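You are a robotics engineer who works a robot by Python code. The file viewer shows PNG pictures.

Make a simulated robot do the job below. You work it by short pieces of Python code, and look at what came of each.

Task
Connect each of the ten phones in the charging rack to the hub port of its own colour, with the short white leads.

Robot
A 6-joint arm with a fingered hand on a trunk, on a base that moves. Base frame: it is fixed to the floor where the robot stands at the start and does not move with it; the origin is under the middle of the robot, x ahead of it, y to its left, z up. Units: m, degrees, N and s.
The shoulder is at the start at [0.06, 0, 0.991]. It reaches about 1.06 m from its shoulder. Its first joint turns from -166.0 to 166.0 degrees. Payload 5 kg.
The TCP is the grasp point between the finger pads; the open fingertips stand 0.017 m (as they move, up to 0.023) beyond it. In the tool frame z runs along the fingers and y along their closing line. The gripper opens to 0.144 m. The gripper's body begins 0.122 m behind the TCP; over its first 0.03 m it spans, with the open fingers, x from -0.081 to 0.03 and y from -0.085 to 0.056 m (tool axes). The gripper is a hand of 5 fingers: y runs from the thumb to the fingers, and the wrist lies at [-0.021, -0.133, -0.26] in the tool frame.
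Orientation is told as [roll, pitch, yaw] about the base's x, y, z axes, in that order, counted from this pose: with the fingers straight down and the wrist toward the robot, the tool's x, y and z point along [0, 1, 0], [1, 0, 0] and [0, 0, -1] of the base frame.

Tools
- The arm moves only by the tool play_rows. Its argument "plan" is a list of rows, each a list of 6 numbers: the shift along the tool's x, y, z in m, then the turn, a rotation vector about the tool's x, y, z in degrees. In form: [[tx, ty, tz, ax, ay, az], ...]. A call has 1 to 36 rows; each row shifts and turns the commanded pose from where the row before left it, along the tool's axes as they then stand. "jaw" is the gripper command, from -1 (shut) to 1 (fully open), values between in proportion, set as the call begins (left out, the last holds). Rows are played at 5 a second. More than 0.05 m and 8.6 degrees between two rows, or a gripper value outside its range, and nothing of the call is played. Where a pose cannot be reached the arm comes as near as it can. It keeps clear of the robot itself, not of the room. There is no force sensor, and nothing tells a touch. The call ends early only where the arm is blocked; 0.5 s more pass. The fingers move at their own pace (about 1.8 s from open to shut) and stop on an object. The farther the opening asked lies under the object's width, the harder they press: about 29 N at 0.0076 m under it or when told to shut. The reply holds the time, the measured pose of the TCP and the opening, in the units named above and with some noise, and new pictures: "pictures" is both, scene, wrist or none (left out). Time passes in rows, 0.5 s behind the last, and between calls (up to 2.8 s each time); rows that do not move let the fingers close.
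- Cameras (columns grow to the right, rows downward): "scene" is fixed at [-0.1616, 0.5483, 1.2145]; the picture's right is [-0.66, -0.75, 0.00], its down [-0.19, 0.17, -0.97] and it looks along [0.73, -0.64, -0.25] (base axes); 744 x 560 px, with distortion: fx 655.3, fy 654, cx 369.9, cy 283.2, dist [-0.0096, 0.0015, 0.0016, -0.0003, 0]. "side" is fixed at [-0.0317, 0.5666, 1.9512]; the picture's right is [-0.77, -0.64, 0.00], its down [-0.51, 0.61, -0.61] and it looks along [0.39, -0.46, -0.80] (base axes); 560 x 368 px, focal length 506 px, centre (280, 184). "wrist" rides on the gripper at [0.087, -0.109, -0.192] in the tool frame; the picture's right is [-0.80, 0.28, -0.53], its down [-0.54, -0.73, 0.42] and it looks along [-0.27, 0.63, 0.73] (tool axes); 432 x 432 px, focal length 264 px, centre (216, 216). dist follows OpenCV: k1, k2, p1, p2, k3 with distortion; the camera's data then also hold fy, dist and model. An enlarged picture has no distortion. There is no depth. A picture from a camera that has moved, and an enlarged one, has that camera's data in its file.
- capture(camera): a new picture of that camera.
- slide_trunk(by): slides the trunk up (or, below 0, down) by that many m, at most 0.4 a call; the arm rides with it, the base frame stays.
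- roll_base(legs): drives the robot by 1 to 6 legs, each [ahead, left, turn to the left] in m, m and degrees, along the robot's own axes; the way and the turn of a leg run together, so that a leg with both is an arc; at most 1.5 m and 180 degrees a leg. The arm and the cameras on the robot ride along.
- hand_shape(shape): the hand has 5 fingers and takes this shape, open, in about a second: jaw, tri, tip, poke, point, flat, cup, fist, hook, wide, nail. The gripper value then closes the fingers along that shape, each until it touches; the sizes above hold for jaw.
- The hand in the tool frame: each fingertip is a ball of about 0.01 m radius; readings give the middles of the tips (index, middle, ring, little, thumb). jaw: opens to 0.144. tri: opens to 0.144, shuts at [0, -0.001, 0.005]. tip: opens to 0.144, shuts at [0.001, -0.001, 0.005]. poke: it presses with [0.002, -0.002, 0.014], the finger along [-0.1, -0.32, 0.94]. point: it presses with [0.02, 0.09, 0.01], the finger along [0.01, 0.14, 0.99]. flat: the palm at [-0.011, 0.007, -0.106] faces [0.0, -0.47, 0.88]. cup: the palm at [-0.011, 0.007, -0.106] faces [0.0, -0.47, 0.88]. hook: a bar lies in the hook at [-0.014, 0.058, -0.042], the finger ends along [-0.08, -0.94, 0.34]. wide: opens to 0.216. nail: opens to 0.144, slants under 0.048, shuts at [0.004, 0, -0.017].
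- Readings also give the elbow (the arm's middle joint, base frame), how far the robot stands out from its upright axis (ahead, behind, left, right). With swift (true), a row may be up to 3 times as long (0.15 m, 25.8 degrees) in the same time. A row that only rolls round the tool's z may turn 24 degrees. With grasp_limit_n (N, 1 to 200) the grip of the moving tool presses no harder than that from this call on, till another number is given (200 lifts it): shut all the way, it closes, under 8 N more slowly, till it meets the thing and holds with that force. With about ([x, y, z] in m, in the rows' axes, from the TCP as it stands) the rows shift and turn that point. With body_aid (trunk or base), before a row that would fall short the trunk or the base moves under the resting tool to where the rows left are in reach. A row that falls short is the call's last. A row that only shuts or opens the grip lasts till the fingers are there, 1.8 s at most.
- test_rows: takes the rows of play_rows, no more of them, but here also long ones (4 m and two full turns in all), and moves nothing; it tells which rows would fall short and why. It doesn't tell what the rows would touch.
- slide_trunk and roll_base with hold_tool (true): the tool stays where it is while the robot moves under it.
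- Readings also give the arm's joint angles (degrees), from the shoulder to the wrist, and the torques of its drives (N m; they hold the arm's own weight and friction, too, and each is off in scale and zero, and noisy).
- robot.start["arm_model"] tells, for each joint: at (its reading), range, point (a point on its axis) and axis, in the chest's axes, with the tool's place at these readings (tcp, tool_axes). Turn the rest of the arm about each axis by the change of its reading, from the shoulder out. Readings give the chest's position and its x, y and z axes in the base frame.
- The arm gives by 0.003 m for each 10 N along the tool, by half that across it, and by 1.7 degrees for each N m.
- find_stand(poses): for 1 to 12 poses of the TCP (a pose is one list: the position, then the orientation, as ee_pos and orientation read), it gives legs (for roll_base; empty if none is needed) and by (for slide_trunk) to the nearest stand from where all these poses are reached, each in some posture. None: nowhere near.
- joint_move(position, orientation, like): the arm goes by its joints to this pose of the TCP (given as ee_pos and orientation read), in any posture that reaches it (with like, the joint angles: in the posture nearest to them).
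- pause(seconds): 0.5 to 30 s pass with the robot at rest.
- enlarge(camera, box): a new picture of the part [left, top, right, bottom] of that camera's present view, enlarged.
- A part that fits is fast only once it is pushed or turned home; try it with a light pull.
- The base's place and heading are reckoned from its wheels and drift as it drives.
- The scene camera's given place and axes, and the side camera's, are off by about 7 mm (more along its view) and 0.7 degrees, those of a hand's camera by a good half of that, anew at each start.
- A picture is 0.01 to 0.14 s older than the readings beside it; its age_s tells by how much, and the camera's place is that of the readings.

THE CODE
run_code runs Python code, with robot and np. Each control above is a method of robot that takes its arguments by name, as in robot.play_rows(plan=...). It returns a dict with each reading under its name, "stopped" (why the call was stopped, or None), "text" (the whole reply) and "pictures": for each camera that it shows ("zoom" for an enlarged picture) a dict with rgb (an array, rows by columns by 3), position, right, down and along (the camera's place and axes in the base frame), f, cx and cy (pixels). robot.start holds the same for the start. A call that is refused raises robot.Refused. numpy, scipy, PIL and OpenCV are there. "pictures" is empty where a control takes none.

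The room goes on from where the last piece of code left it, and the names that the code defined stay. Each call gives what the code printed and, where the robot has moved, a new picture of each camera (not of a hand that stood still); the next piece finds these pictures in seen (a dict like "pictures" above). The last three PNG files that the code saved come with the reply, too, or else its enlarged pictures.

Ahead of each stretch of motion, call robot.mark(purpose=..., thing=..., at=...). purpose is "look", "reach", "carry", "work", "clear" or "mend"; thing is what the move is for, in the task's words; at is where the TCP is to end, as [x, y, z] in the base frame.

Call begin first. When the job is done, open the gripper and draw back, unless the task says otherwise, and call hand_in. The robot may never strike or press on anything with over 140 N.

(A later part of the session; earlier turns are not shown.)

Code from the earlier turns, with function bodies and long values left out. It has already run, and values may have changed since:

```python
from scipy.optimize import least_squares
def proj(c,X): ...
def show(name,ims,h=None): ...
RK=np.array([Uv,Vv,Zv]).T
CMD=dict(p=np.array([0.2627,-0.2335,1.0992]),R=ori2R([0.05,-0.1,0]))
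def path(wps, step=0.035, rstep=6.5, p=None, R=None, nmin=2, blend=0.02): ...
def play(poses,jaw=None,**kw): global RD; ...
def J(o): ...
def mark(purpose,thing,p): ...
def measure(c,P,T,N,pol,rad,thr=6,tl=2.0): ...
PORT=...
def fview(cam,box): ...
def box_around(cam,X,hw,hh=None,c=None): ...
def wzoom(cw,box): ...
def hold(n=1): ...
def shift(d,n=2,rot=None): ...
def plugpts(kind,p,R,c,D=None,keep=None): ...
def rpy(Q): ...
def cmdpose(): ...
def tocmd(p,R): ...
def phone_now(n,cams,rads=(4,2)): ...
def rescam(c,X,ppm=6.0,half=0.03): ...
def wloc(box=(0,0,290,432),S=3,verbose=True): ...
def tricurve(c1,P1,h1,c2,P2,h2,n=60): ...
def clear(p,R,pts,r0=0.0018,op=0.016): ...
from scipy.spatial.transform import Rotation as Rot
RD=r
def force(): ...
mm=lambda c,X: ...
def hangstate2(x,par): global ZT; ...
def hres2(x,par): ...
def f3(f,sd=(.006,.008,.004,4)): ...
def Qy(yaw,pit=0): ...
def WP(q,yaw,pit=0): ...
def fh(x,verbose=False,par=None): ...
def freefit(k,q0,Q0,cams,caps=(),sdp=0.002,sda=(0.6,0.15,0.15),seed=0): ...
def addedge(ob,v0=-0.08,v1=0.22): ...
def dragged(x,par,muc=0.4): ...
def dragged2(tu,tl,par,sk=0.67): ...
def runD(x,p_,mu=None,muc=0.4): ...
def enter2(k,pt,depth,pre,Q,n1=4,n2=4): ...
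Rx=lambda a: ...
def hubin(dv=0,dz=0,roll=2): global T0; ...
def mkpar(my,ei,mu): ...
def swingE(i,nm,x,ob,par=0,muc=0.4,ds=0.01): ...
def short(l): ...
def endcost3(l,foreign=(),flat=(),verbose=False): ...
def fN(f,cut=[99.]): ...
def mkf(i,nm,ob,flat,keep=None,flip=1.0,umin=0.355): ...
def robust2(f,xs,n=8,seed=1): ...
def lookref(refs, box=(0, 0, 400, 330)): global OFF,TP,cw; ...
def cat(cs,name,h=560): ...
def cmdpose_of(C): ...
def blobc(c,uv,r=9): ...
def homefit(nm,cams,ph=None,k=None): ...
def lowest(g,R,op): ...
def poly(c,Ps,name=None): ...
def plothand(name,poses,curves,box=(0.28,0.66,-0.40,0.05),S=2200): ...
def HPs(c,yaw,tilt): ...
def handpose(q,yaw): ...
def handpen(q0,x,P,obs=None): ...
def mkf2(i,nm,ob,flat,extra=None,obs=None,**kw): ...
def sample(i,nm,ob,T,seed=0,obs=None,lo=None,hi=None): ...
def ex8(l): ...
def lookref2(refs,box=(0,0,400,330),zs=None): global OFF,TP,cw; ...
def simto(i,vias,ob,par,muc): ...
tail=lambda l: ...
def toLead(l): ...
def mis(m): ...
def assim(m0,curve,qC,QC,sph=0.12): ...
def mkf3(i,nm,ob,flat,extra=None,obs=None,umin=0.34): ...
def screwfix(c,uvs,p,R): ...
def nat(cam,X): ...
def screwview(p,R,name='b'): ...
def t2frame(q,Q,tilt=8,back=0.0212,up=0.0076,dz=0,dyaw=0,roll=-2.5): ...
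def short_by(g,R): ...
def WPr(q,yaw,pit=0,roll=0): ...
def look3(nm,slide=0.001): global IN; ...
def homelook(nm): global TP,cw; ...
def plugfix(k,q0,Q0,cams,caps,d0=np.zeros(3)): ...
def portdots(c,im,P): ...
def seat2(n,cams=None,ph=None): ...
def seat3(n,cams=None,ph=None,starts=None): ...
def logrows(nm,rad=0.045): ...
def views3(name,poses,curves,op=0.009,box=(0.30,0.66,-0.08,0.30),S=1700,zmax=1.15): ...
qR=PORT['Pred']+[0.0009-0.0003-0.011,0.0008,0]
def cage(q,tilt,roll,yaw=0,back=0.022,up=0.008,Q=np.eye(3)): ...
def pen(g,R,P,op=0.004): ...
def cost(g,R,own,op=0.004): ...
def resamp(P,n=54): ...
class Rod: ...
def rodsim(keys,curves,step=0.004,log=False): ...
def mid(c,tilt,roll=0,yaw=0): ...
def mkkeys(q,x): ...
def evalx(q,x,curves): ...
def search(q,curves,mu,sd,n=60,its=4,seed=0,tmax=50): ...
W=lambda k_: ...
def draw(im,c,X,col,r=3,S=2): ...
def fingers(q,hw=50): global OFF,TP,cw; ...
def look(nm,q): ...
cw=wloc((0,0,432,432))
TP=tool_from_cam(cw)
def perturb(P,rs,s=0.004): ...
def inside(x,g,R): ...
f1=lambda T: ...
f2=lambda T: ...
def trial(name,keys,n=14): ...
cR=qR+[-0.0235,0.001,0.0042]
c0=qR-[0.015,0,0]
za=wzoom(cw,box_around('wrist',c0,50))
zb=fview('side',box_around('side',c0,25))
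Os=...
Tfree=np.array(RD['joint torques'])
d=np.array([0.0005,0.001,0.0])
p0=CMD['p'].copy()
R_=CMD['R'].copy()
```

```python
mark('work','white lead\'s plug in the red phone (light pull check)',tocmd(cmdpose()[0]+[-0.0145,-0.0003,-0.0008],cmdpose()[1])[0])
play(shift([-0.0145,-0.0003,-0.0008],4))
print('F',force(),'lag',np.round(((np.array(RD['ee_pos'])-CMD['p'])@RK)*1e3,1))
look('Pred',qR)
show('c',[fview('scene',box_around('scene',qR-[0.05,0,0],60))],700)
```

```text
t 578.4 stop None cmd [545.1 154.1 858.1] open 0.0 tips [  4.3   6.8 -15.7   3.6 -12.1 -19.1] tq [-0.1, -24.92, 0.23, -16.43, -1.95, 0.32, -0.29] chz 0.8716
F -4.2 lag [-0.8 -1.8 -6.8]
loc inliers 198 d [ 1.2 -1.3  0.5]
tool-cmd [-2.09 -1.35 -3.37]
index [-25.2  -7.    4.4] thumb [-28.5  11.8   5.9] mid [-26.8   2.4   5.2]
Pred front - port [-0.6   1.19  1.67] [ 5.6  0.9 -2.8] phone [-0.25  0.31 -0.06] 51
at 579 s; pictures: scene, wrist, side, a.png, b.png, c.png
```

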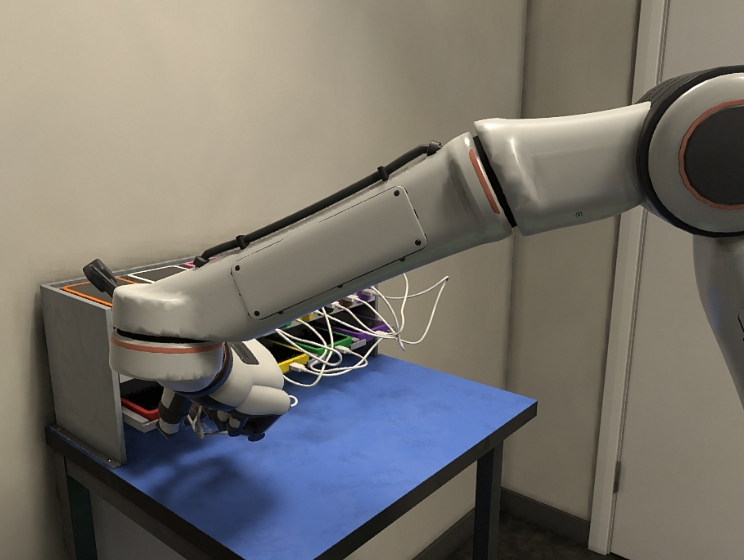

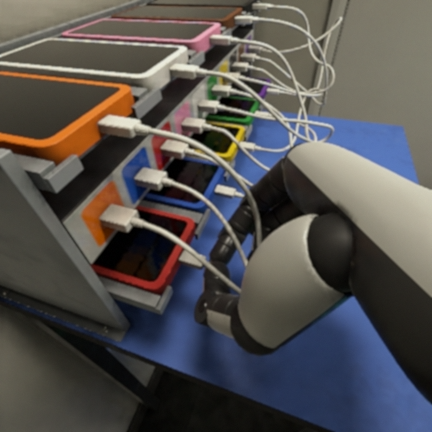

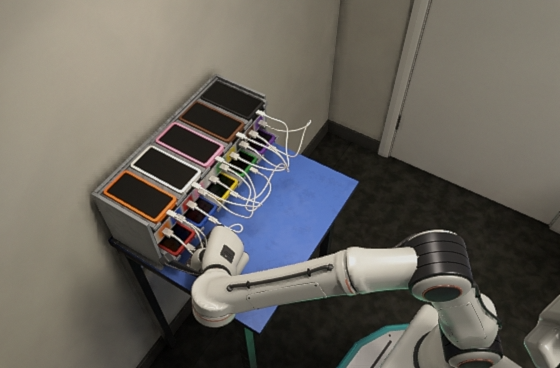

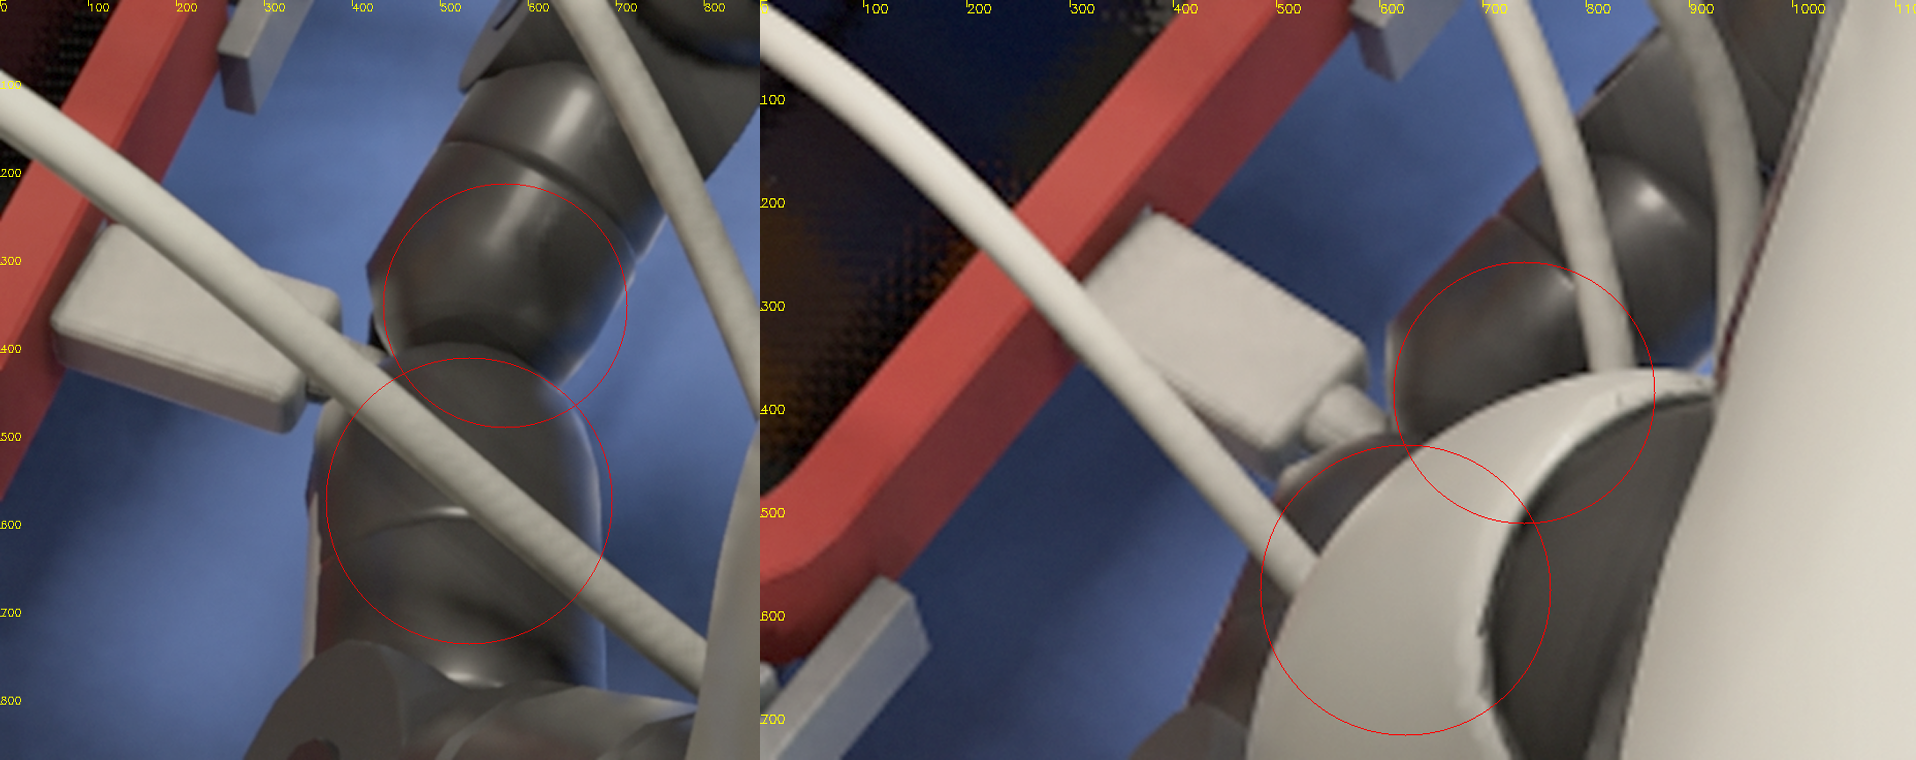

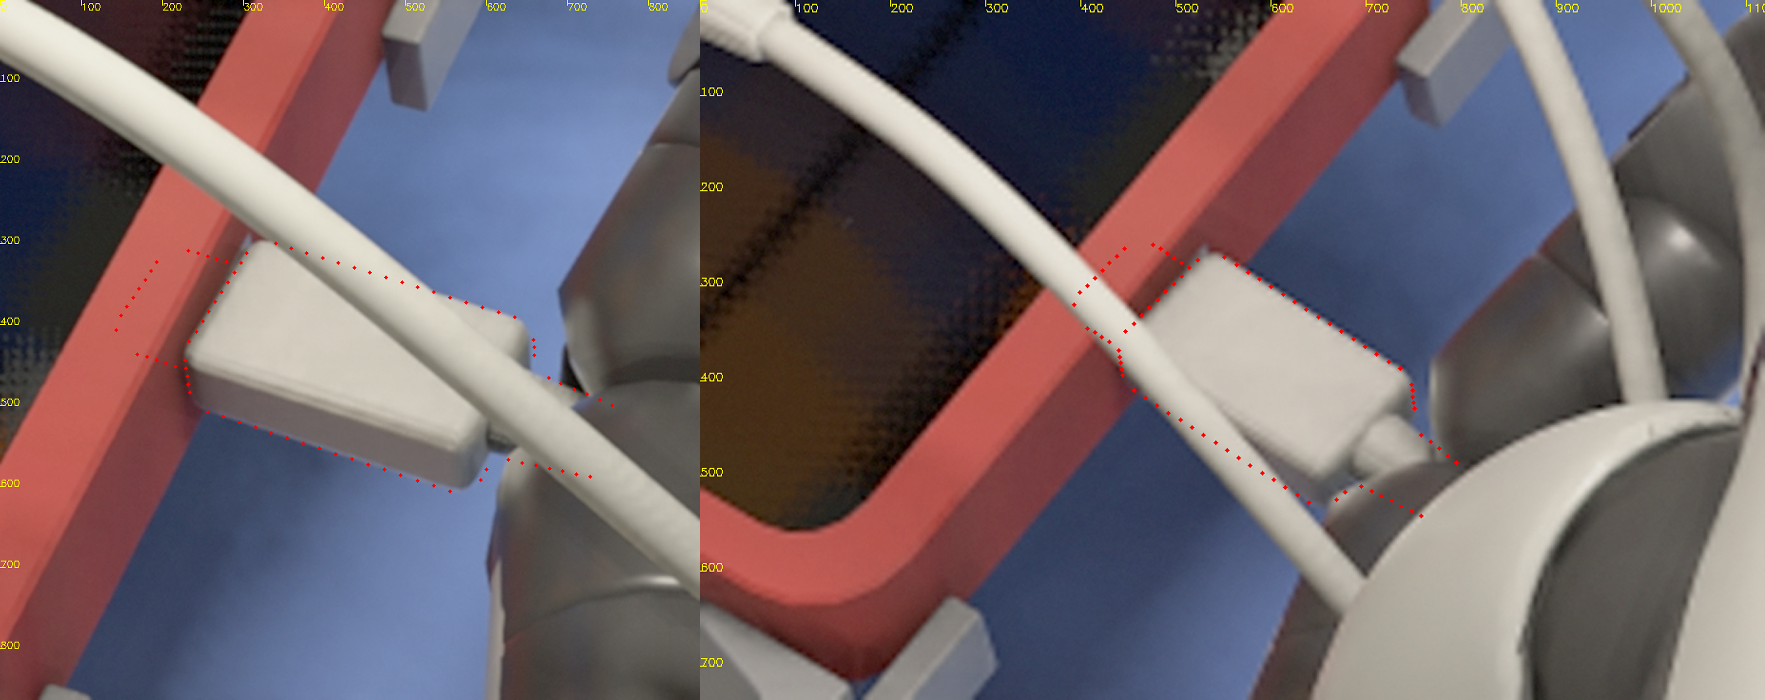

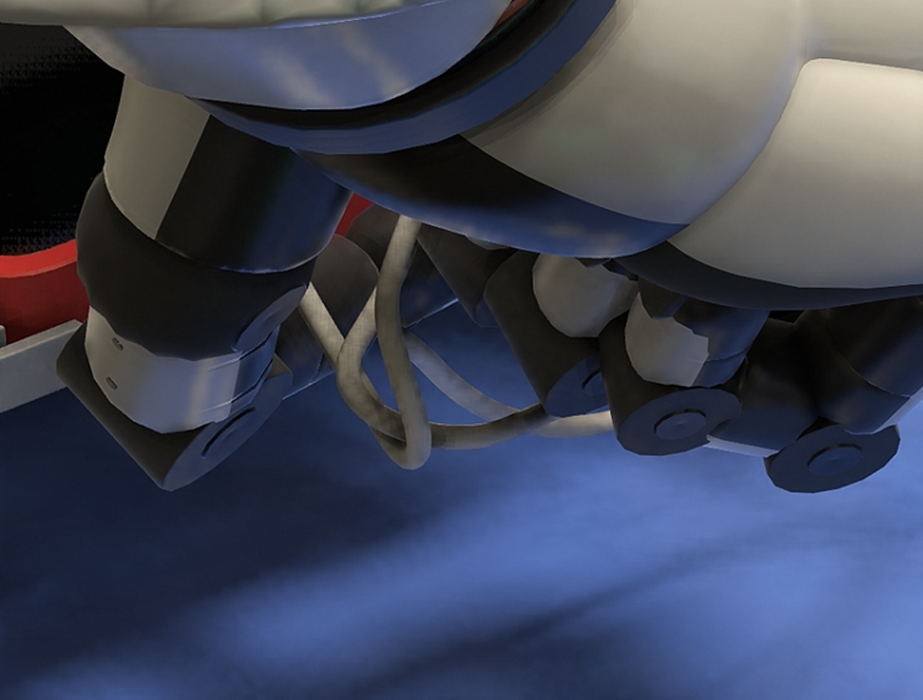

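```python
mark('work','white lead\'s plug in the red phone (ease off the pull)',tocmd(cmdpose()[0]+[0.004,-0.0016,-0.0008],cmdpose()[1])[0])
play(shift([0.004,-0.0016,-0.0008],2))
print('F',force(),'lag',np.round(((np.array(RD['ee_pos'])-CMD['p'])@RK)*1e3,1))
look('Pred',qR)
```

```text
t 579.5 stop None cmd [549.1 152.5 857.3] open 0.0 tips [  4.3   6.8 -15.7   3.6 -13.8 -18. ] tq [1.24, -25.45, 0.19, -16.91, -2.78, -0.36, -0.02] chz 0.8716
F 0.2 lag [-4.2 -2.1 -6.1]
loc inliers 215 d [ 0.7 -0.6  0.4]
tool-cmd [-5.47 -1.02 -3.59]
index [-24.5  -8.3   3.4] thumb [-27.2  12.2   4. ] mid [-25.9   2.    3.7]
Pred front - port [-0.72  1.16  1.55] [ 3.9 -1.7 -1.3] phone [-0.02  0.12  0.13] 61
at 580 s; pictures: scene, wrist, side, a.png, b.png
```

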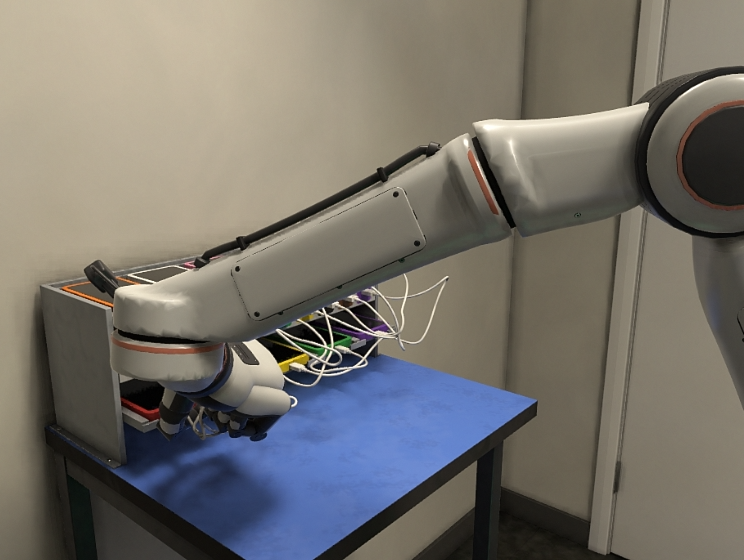

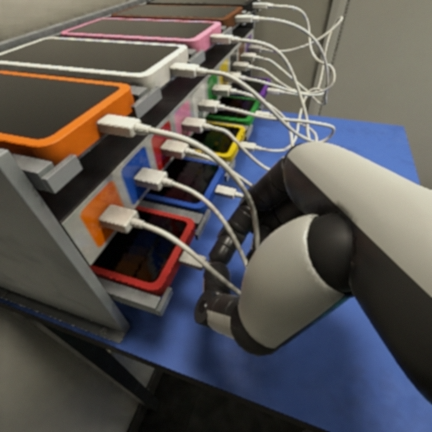

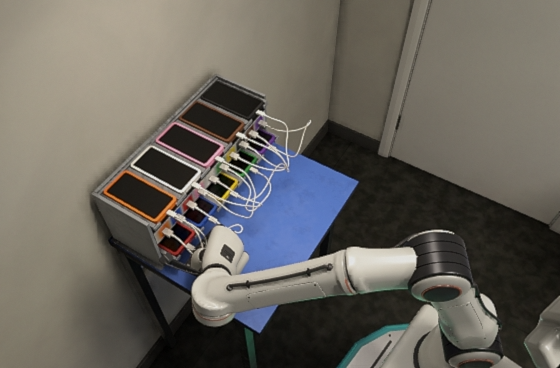

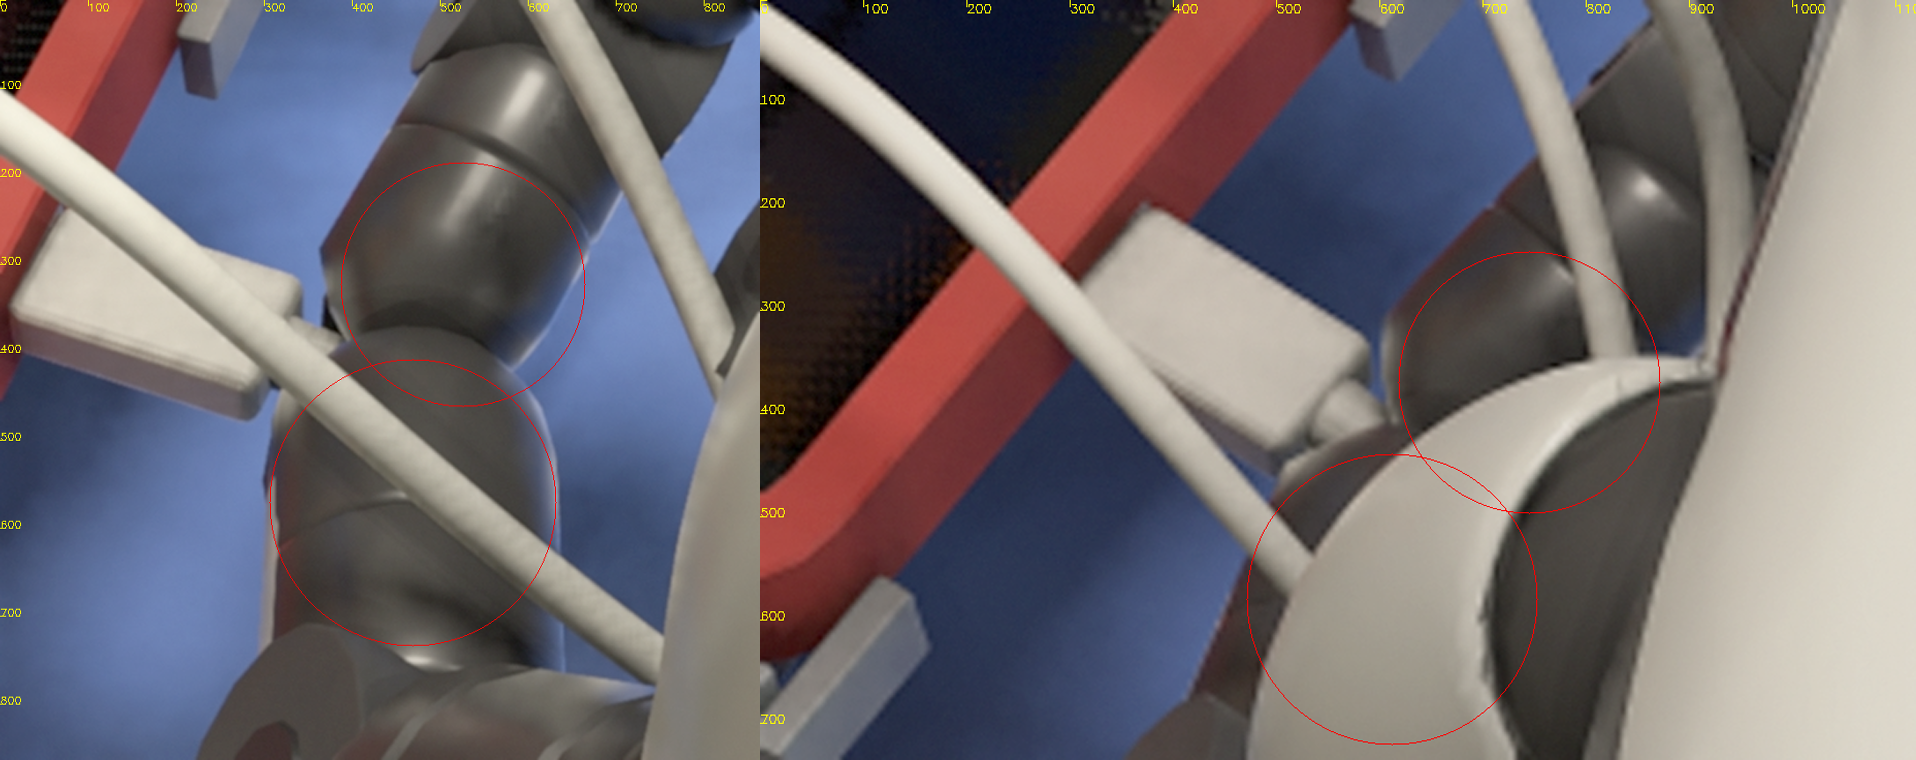

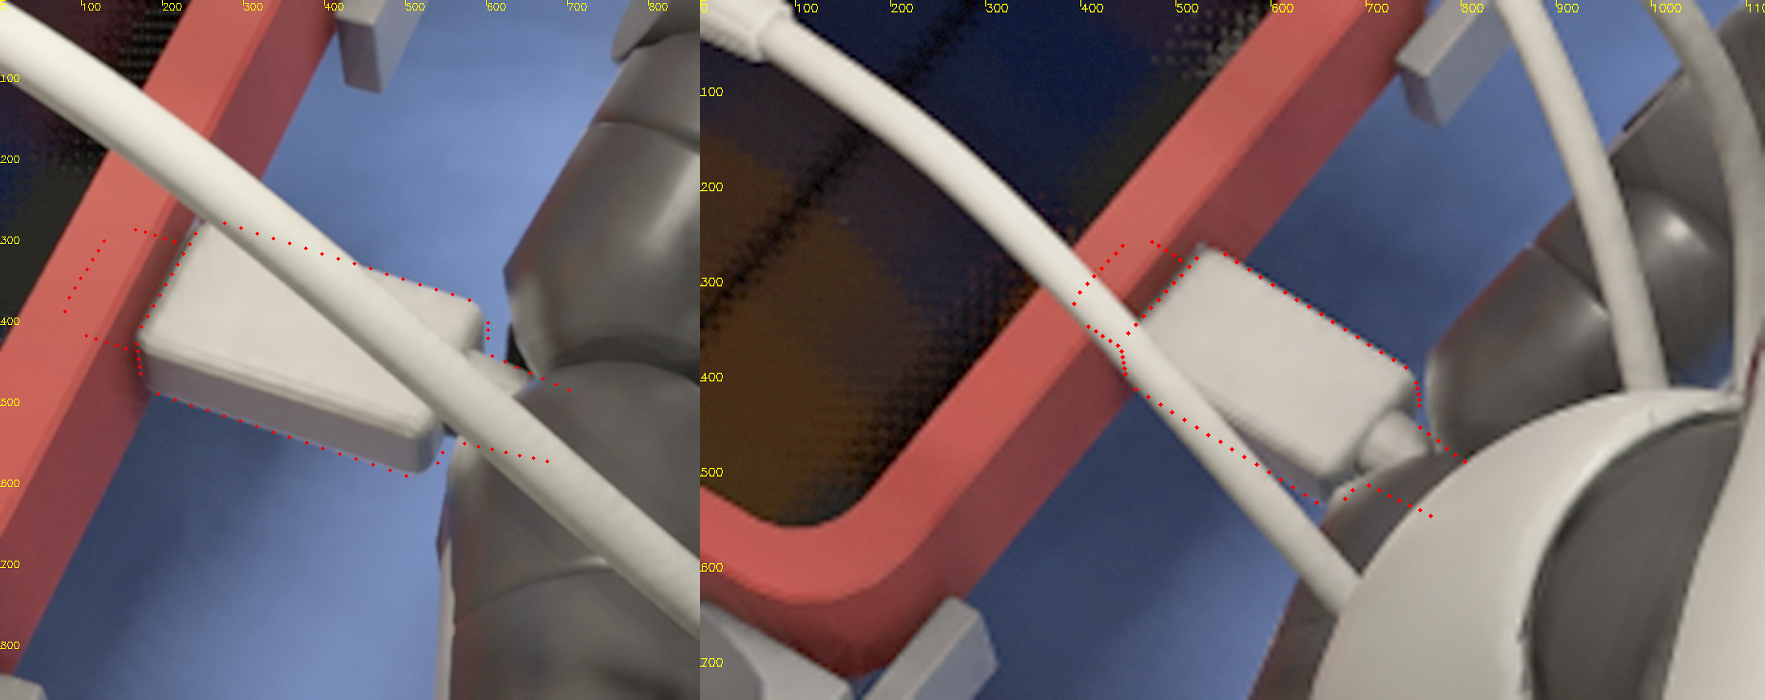

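```python
def seat4(n,cams,ph):
    k='C'; q0=PORT[n]-[0.0113,0,0]; cs=[]
    for c in cams:
        r=rescam(c,q0,8.0); m=r['raw'].min(2).astype(np.float32); r['rgb']=np.repeat(m[...,None],3,2); cs.append(r)
    P0=PORT[n]+np.r_[ph[:2],0]
    un=lambda x:(P0+x[:3]-Rot.from_rotvec(x[3:]).as_matrix()[:,0]*0.011,Rot.from_rotvec(x[3:]).as_matrix()); res=[]
    for yaw in (-0.06,0,0.06):
        x=np.array([0,0,0,0,0,yaw],float)
        for rad in (10,6,3,2):
            ms=[]
            for c in cs:
                P,T,N,part,keep=plugpts(k,*un(x),c); m,nn,ok=measure(c,P,T,N,-np.ones(len(P)),rad,thr=8,tl=2.0); ok&=part==0; ms.append((keep,m,nn,ok))
            f=lambda x:np.concatenate([np.sum((proj(c,plugpts(k,*un(x),c,keep=keep)[0])-m)*nn,1)[ok] for c,(keep,m,nn,ok) in zip(cs,ms)]+[x[:1]/0.002*.5,x[1:2]/0.0005*.5,x[2:3]/0.00002,x[3:]/0.04*.5])
            x=least_squares(f,x,loss='cauchy',f_scale=.8,x_scale=[1e-3]*3+[.05]*3).x
        r=f(x)[:-6]; res.append((np.exp(-r**2/2/0.6**2).sum(),x))
    sc,x=max(res,key=lambda t:t[0]); print(n,'side only',np.round(x[:3]*1e3,2),rpy(un(x)[1]),'phone',np.round(ph*[1e3,1e3,57.3],2),round(sc))
def sideseat(n):
    ph=phone_now(n,[fview('side',box_around('side',PORT[n]+[0.02,0,0],40))]); seat4(n,[fview('side',box_around('side',PORT[n]-[0.011,0,0],16))],ph)
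sideseat('Pred'); sideseat('Pblue'); sideseat('Pyellow')
d=[0.0125,0.002,0.001]
mark('work','white lead\'s plug in the red phone (press home)',tocmd(cmdpose()[0]+d,cmdpose()[1])[0])
play(shift(d,5))
print('F',force(),'lag',np.round(((np.array(RD['ee_pos'])-CMD['p'])@RK)*1e3,1))
look('Pred',qR); sideseat('Pred')
```

```text
Pred side only [0.01 0.39 0.  ] [ 2.5 -1.  -1.5] phone [-0.04  0.32  0.08] 27
Pblue side only [ 0.17  0.3  -0.  ] [ 1.9 -0.8 -1.1] phone [-1.03  0.76 -0.41] 26
Pyellow side only [ 0.23  0.19 -0.  ] [-1.8  1.7 -1. ] phone [-0.81  0.7  -0.01] 39
t 580.7 stop None cmd [561.6 154.6 858.3] open 0.0 tips [  4.3   7.4 -16.2   2.6 -12.8 -18.8] tq [2.1, -27.64, 0.5, -26.08, -6.66, -4.93, 0.64] chz 0.8708
F 28.9 lag [-13.3  -3.2  -7.2]
loc inliers 204 d [ 0.7 -0.7  0.2]
tool-cmd [-14.96  -3.21  -4.78]
index [-21.7  -9.    3.6] thumb [-25.3  11.1   3.9] mid [-23.5   1.1   3.7]
Pred front - port [-0.35  1.3   2.05] [ 0.4 -4.   0.7] phone [ 1.07  0.26 -0.  ] 58
Pred side only [ 0.44  0.27 -0.  ] [ 0.   1.3 -1.5] phone [1.11 0.48 0.02] 28
at 581 s; pictures: scene, wrist, side, a.png, b.png
```

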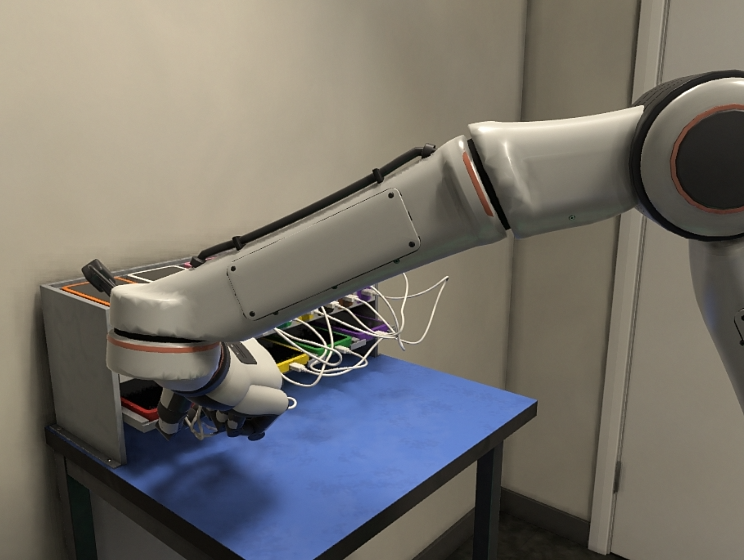

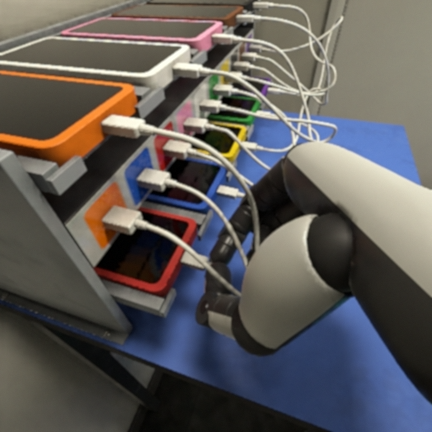

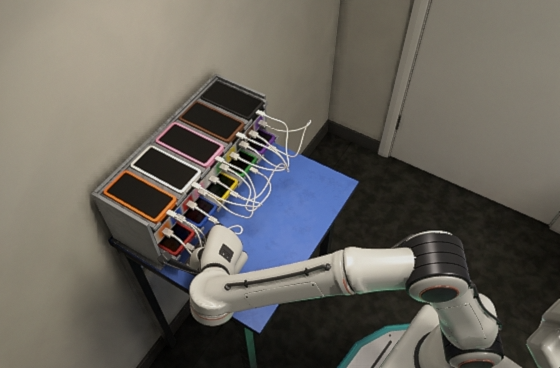

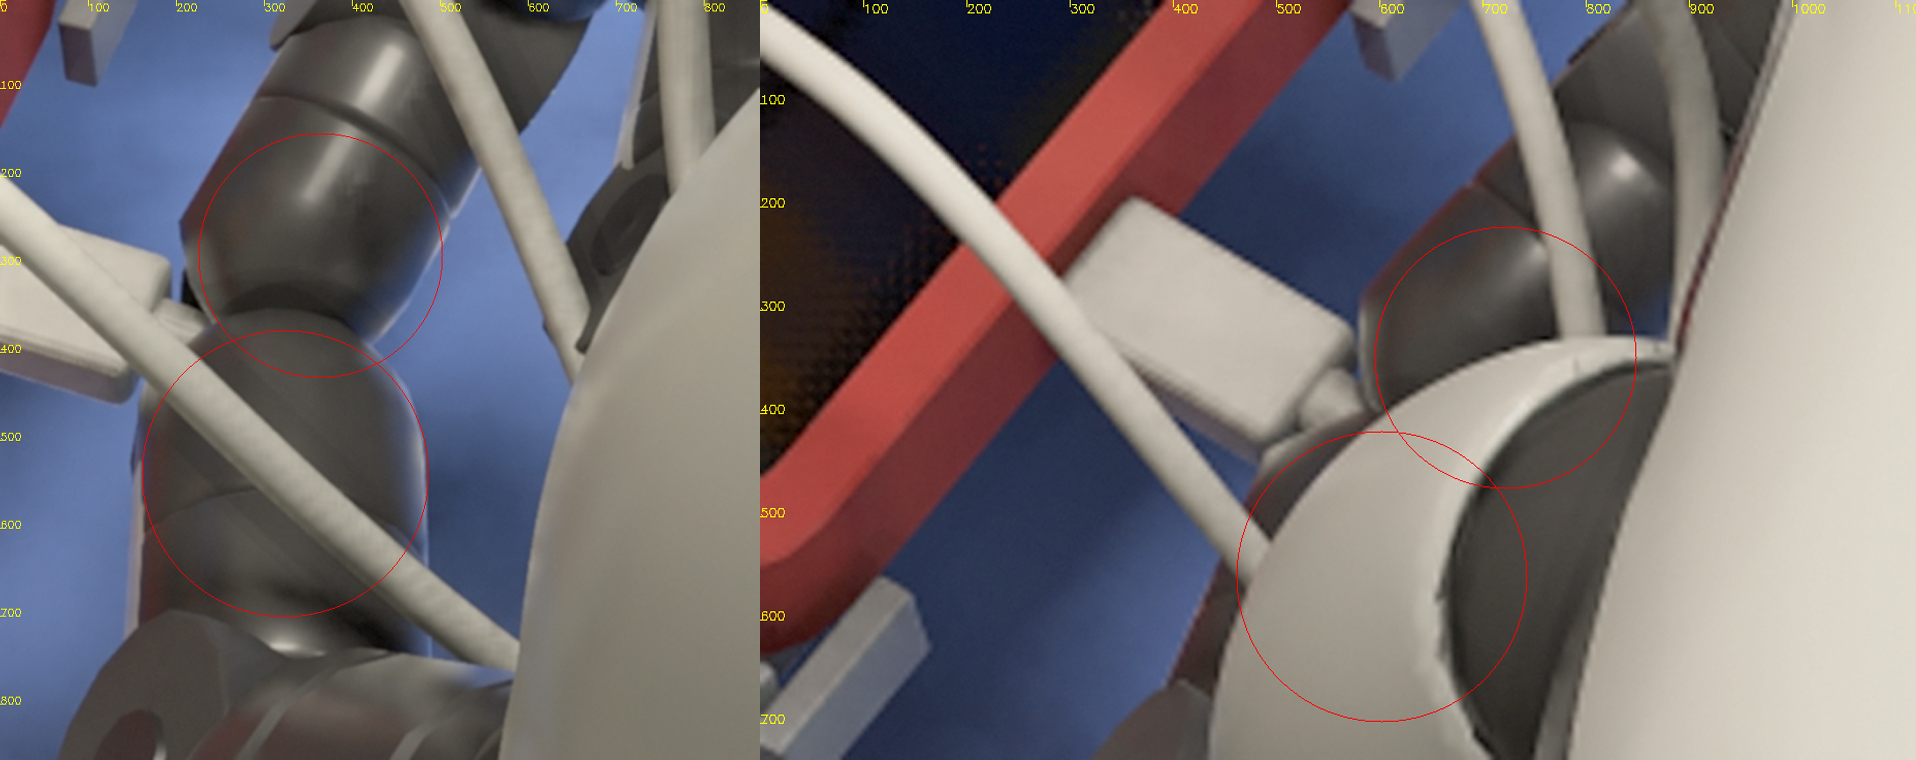

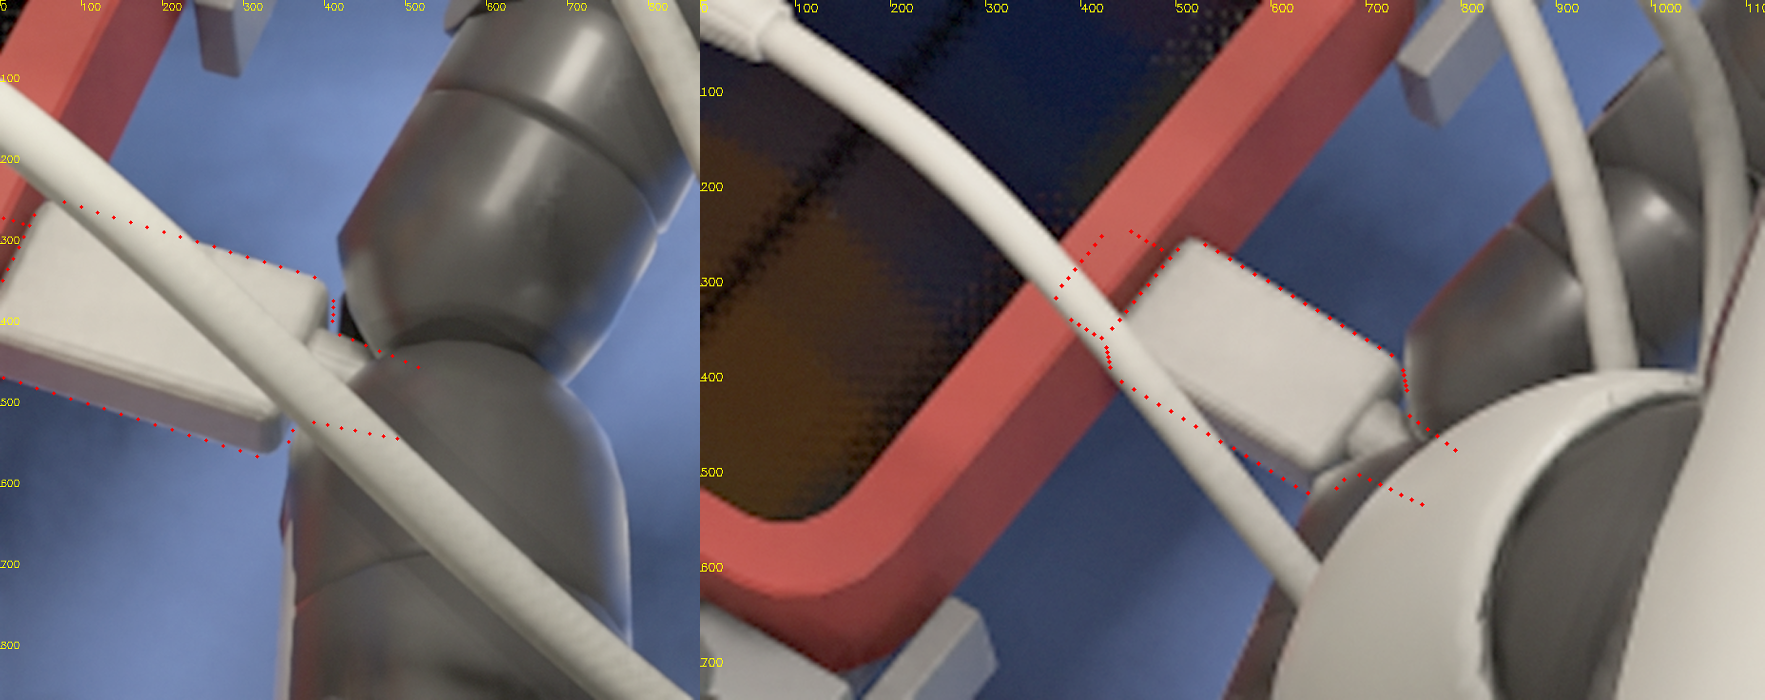

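```python
OFF=np.array([-0.003,-0.002,-0.0045])
kO=[mid(cR+w,36,0,2) for w in [(-0.03,0.004,0.0),(-0.048,0.007,0.006)]]
mark('clear','white lead\'s plug in the red phone',tocmd(*W(kO[-1]))[0])
play(shift([-0.0105,-0.002,-0.0006],3))
play(hold(4)+path([tocmd(*W(x)) for x in kO],step=0.012,blend=0.008),jaw=J(0.046))
print('F',force())
cw=wloc((0,0,432,432)); show('a',[cw,fview('scene',box_around('scene',qR-[0.05,0,0],80))],760)
sideseat('Pred')
```

```text
t 581.6 stop None cmd [551.1 152.5 857.7] open 0.0 tips [  4.3   7.4 -16.2   3.  -13.1 -18. ] tq [2.43, -25.3, 0.49, -18.4, -3.13, -0.71, -0.02] chz 0.871
t 584.6 stop None cmd [501.1 162.5 864.6] open 0.0434 tips [  1.8  33.5 -14.9   1.9 -33.9 -16.6] tq [-0.04, -21.85, 0.43, -17.2, -2.62, -0.02, -0.15] chz 0.871
F -1.0
loc inliers 195 d [0.7 0.4 1.1]
Pred side only [0.43 0.27 0.  ] [-0.6  0.9 -0.3] phone [0.81 0.56 0.01] 36
at 585 s; pictures: scene, wrist, side, a.png
```

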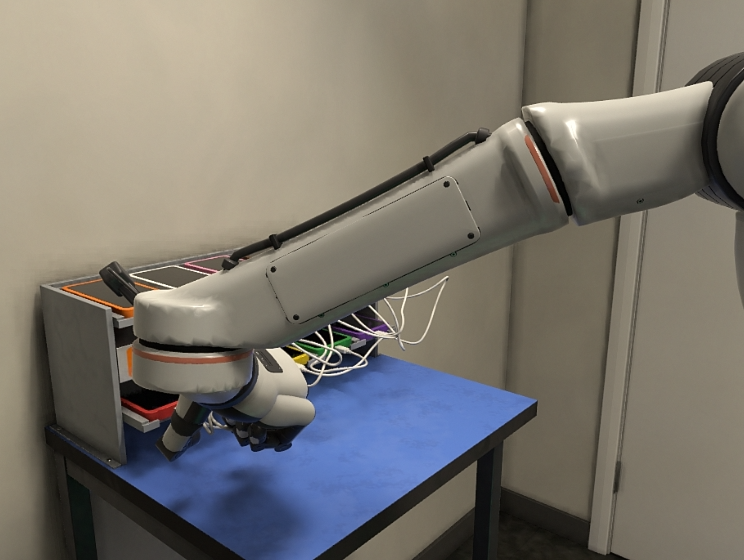

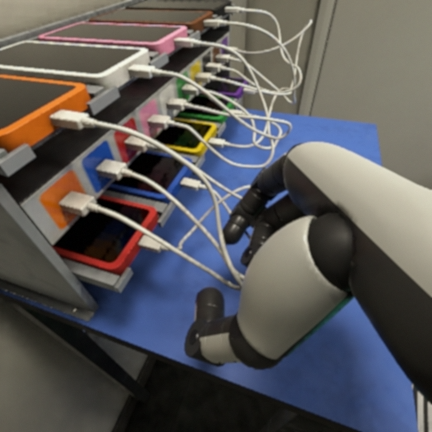

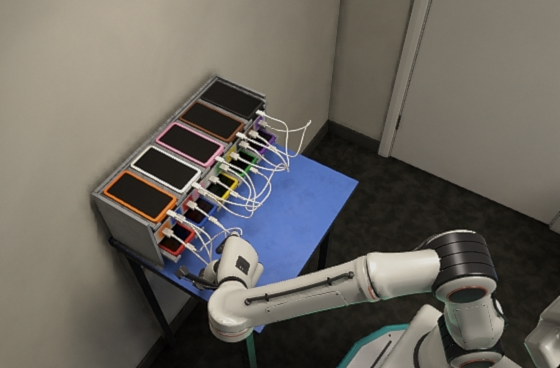

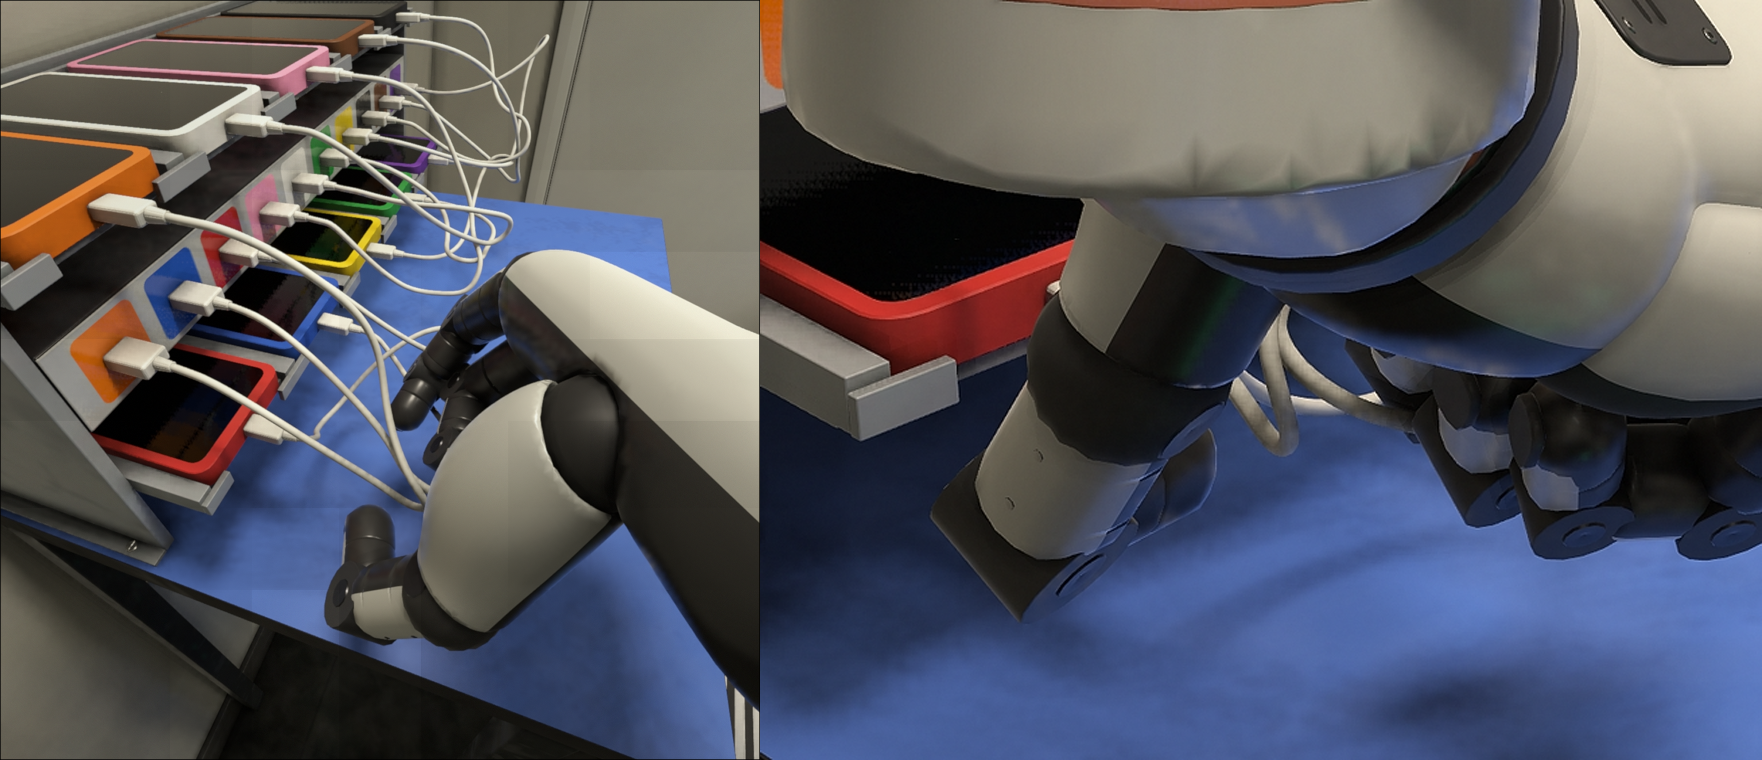

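```python
show('a',[wzoom(cw,box_around('wrist',PORT[n]-[0.008,0,0],hw)) for n,hw in (('Porange',34),('Pwhite',22),('Pred',24))],620)
show('b',[wzoom(cw,box_around('wrist',PORT[n]-[0.008,0,0],hw)) for n,hw in (('Horange',30),('Hblue',26),('Hred',24))],620)
for n in ('Porange','Pwhite','Ppink','Pblue','Pyellow'): sideseat(n)
for nm in ('Horange','Hblue','Hred','Hbrown','Hgreen'):
    print(nm); logrows(nm,0.03)
```

```text
Porange side only [-0.02  0.13  0.  ] [ 3.1 -0.7  1.2] phone [-0.71 -0.23 -0.  ] 41
Pwhite side only [ 0.12  0.24 -0.  ] [ 0.1  1.  -0.6] phone [-0.75 -0.19  0.06] 35
Ppink side only [ 0.11 -0.12 -0.  ] [ 3.9  0.9 -1.2] phone [-0.78 -0.39  0.03] 34
Pblue side only [ 0.3   0.37 -0.  ] [-1.3 -1.2 -1.8] phone [-1.03  0.76 -0.42] 27
Pyellow side only [ 0.31  0.22 -0.  ] [-2.2  1.3 -0.7] phone [-0.81  0.7  -0.01] 37
Horange
120 0 [571.9 176.  913.2] F 0.0 op [0.0] lag [ 1.5 -0.2 -3.3]
121 0 [577.3 176.  913. ] F -1.7 op [0.0] lag [ 1.  -1.2 -1.4]
122 0 [583.1 176.  912.8] F 9.0 op [0.0] lag [-1.2 -0.3  0.3]
123 0 [575.6 176.  912.8] F -8.3 op [0.0] lag [ 1.8 -1.1 -1.9]
Hblue
110 0 [573.8 120.3 911.5] F 0.0 op [0.0] lag [ 1.2 -1.5 -2.5]
111 0 [584.8 120.3 911.5] F 15.1 op [0.0] lag [-2.8 -0.2 -1.7]
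112 0 [575.3 120.3 911.5] F -9.4 op [0.0] lag [ 3.7 -0.9 -1.7]
Hred
56 0 [577.4  75.9 917.6] F 0.0 op [0.0065] lag [ 1.   1.  -1.9]
57 0 [595.1  76.1 917.4] F 4.4 op [0.0068] lag [-0.7  0.1 -1. ]
58 0 [598.3  76.3 916.6] F 0.0 op [0.0001] lag [ 0.8 -2.4  0.7]
66 0 [556.7  79.4 926.8] F 0.0 op [0.0001] lag [ 1.1 -1.1 -0.1]
83 0 [562.5  82.4 911.1] F 0.0 op [0.003] lag [ 1.6 -0.2 -1.4]
84 0 [580.6  82.3 911.2] F 0.6 op [0.0049] lag [ 2.4 -0.7 -0.8]
85 0 [587.9  81.9 911.3] F 7.3 op [0.005] lag [-0.5 -0.6 -1.5]
86 0 [591.9  81.9 910.7] F 9.5 op [0.0052] lag [-0.2 -0.2 -1.1]
94 0 [574.4  76.7 908.5] F 0.0 op [0.0001] lag [-0.5  0.2 -1.5]
95 0 [579.4  76.4 908.5] F 4.4 op [0.0001] lag [-0.3  0.1 -0.5]
96 0 [585.9  76.4 908.3] F 8.2 op [0.0001] lag [-2.6 -0.8  0.1]
97 0 [587.4  76.4 908.3] F 11.3 op [0.0001] lag [-2.8 -0.1 -1.2]
98 0 [578.1  76.4 908.3] F -7.2 op [0.0001] lag [ 3.9 -0.  -1. ]
Hbrown
268 0 [ 555.6 -196.2  918.9] F 0.0 op [0.0] lag [-2.5 -2.9 -5.7]
269 0 [ 575.1 -195.7  917.8] F 4.2 op [0.0] lag [-2.7 -2.9 -5.3]
270 0 [ 581.1 -195.7  917.8] F 9.5 op [0.0] lag [-3.5 -1.5 -6.1]
271 0 [ 587.9 -195.7  917.8] F 16.9 op [0.0] lag [-7.3 -3.6 -5.3]
272 0 [ 589.7 -195.7  917.8] F 23.2 op [0.0] lag [-8.9 -3.6 -5.1]
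273 0 [ 577.9 -195.7  917.8] F -5.7 op [0.0] lag [ 0.8 -2.5 -5.3]
274 0 [ 568.9 -195.7  939.7] F 0.0 op [0.0122] lag [-2.1 -2.  -5.2]
Hgreen
200 0 [573.2 -62.7 918.1] F 0.0 op [0.0001] lag [-3.1 -2.  -5.8]
201 0 [579.2 -62.7 918.1] F 3.4 op [0.0001] lag [-3.  -1.6 -4.7]
202 0 [586.2 -62.7 918.1] F 15.9 op [0.0001] lag [-6.  -1.4 -3.9]
203 0 [575.  -62.7 918.1] F -11.9 op [0.0001] lag [ 0.5 -1.9 -4.6]
204 0 [575.  -62.7 918.1] F -4.4 op [0.0106] lag [-1.2 -1.8 -4.7]
at 585 s; pictures: a.png, b.png
```

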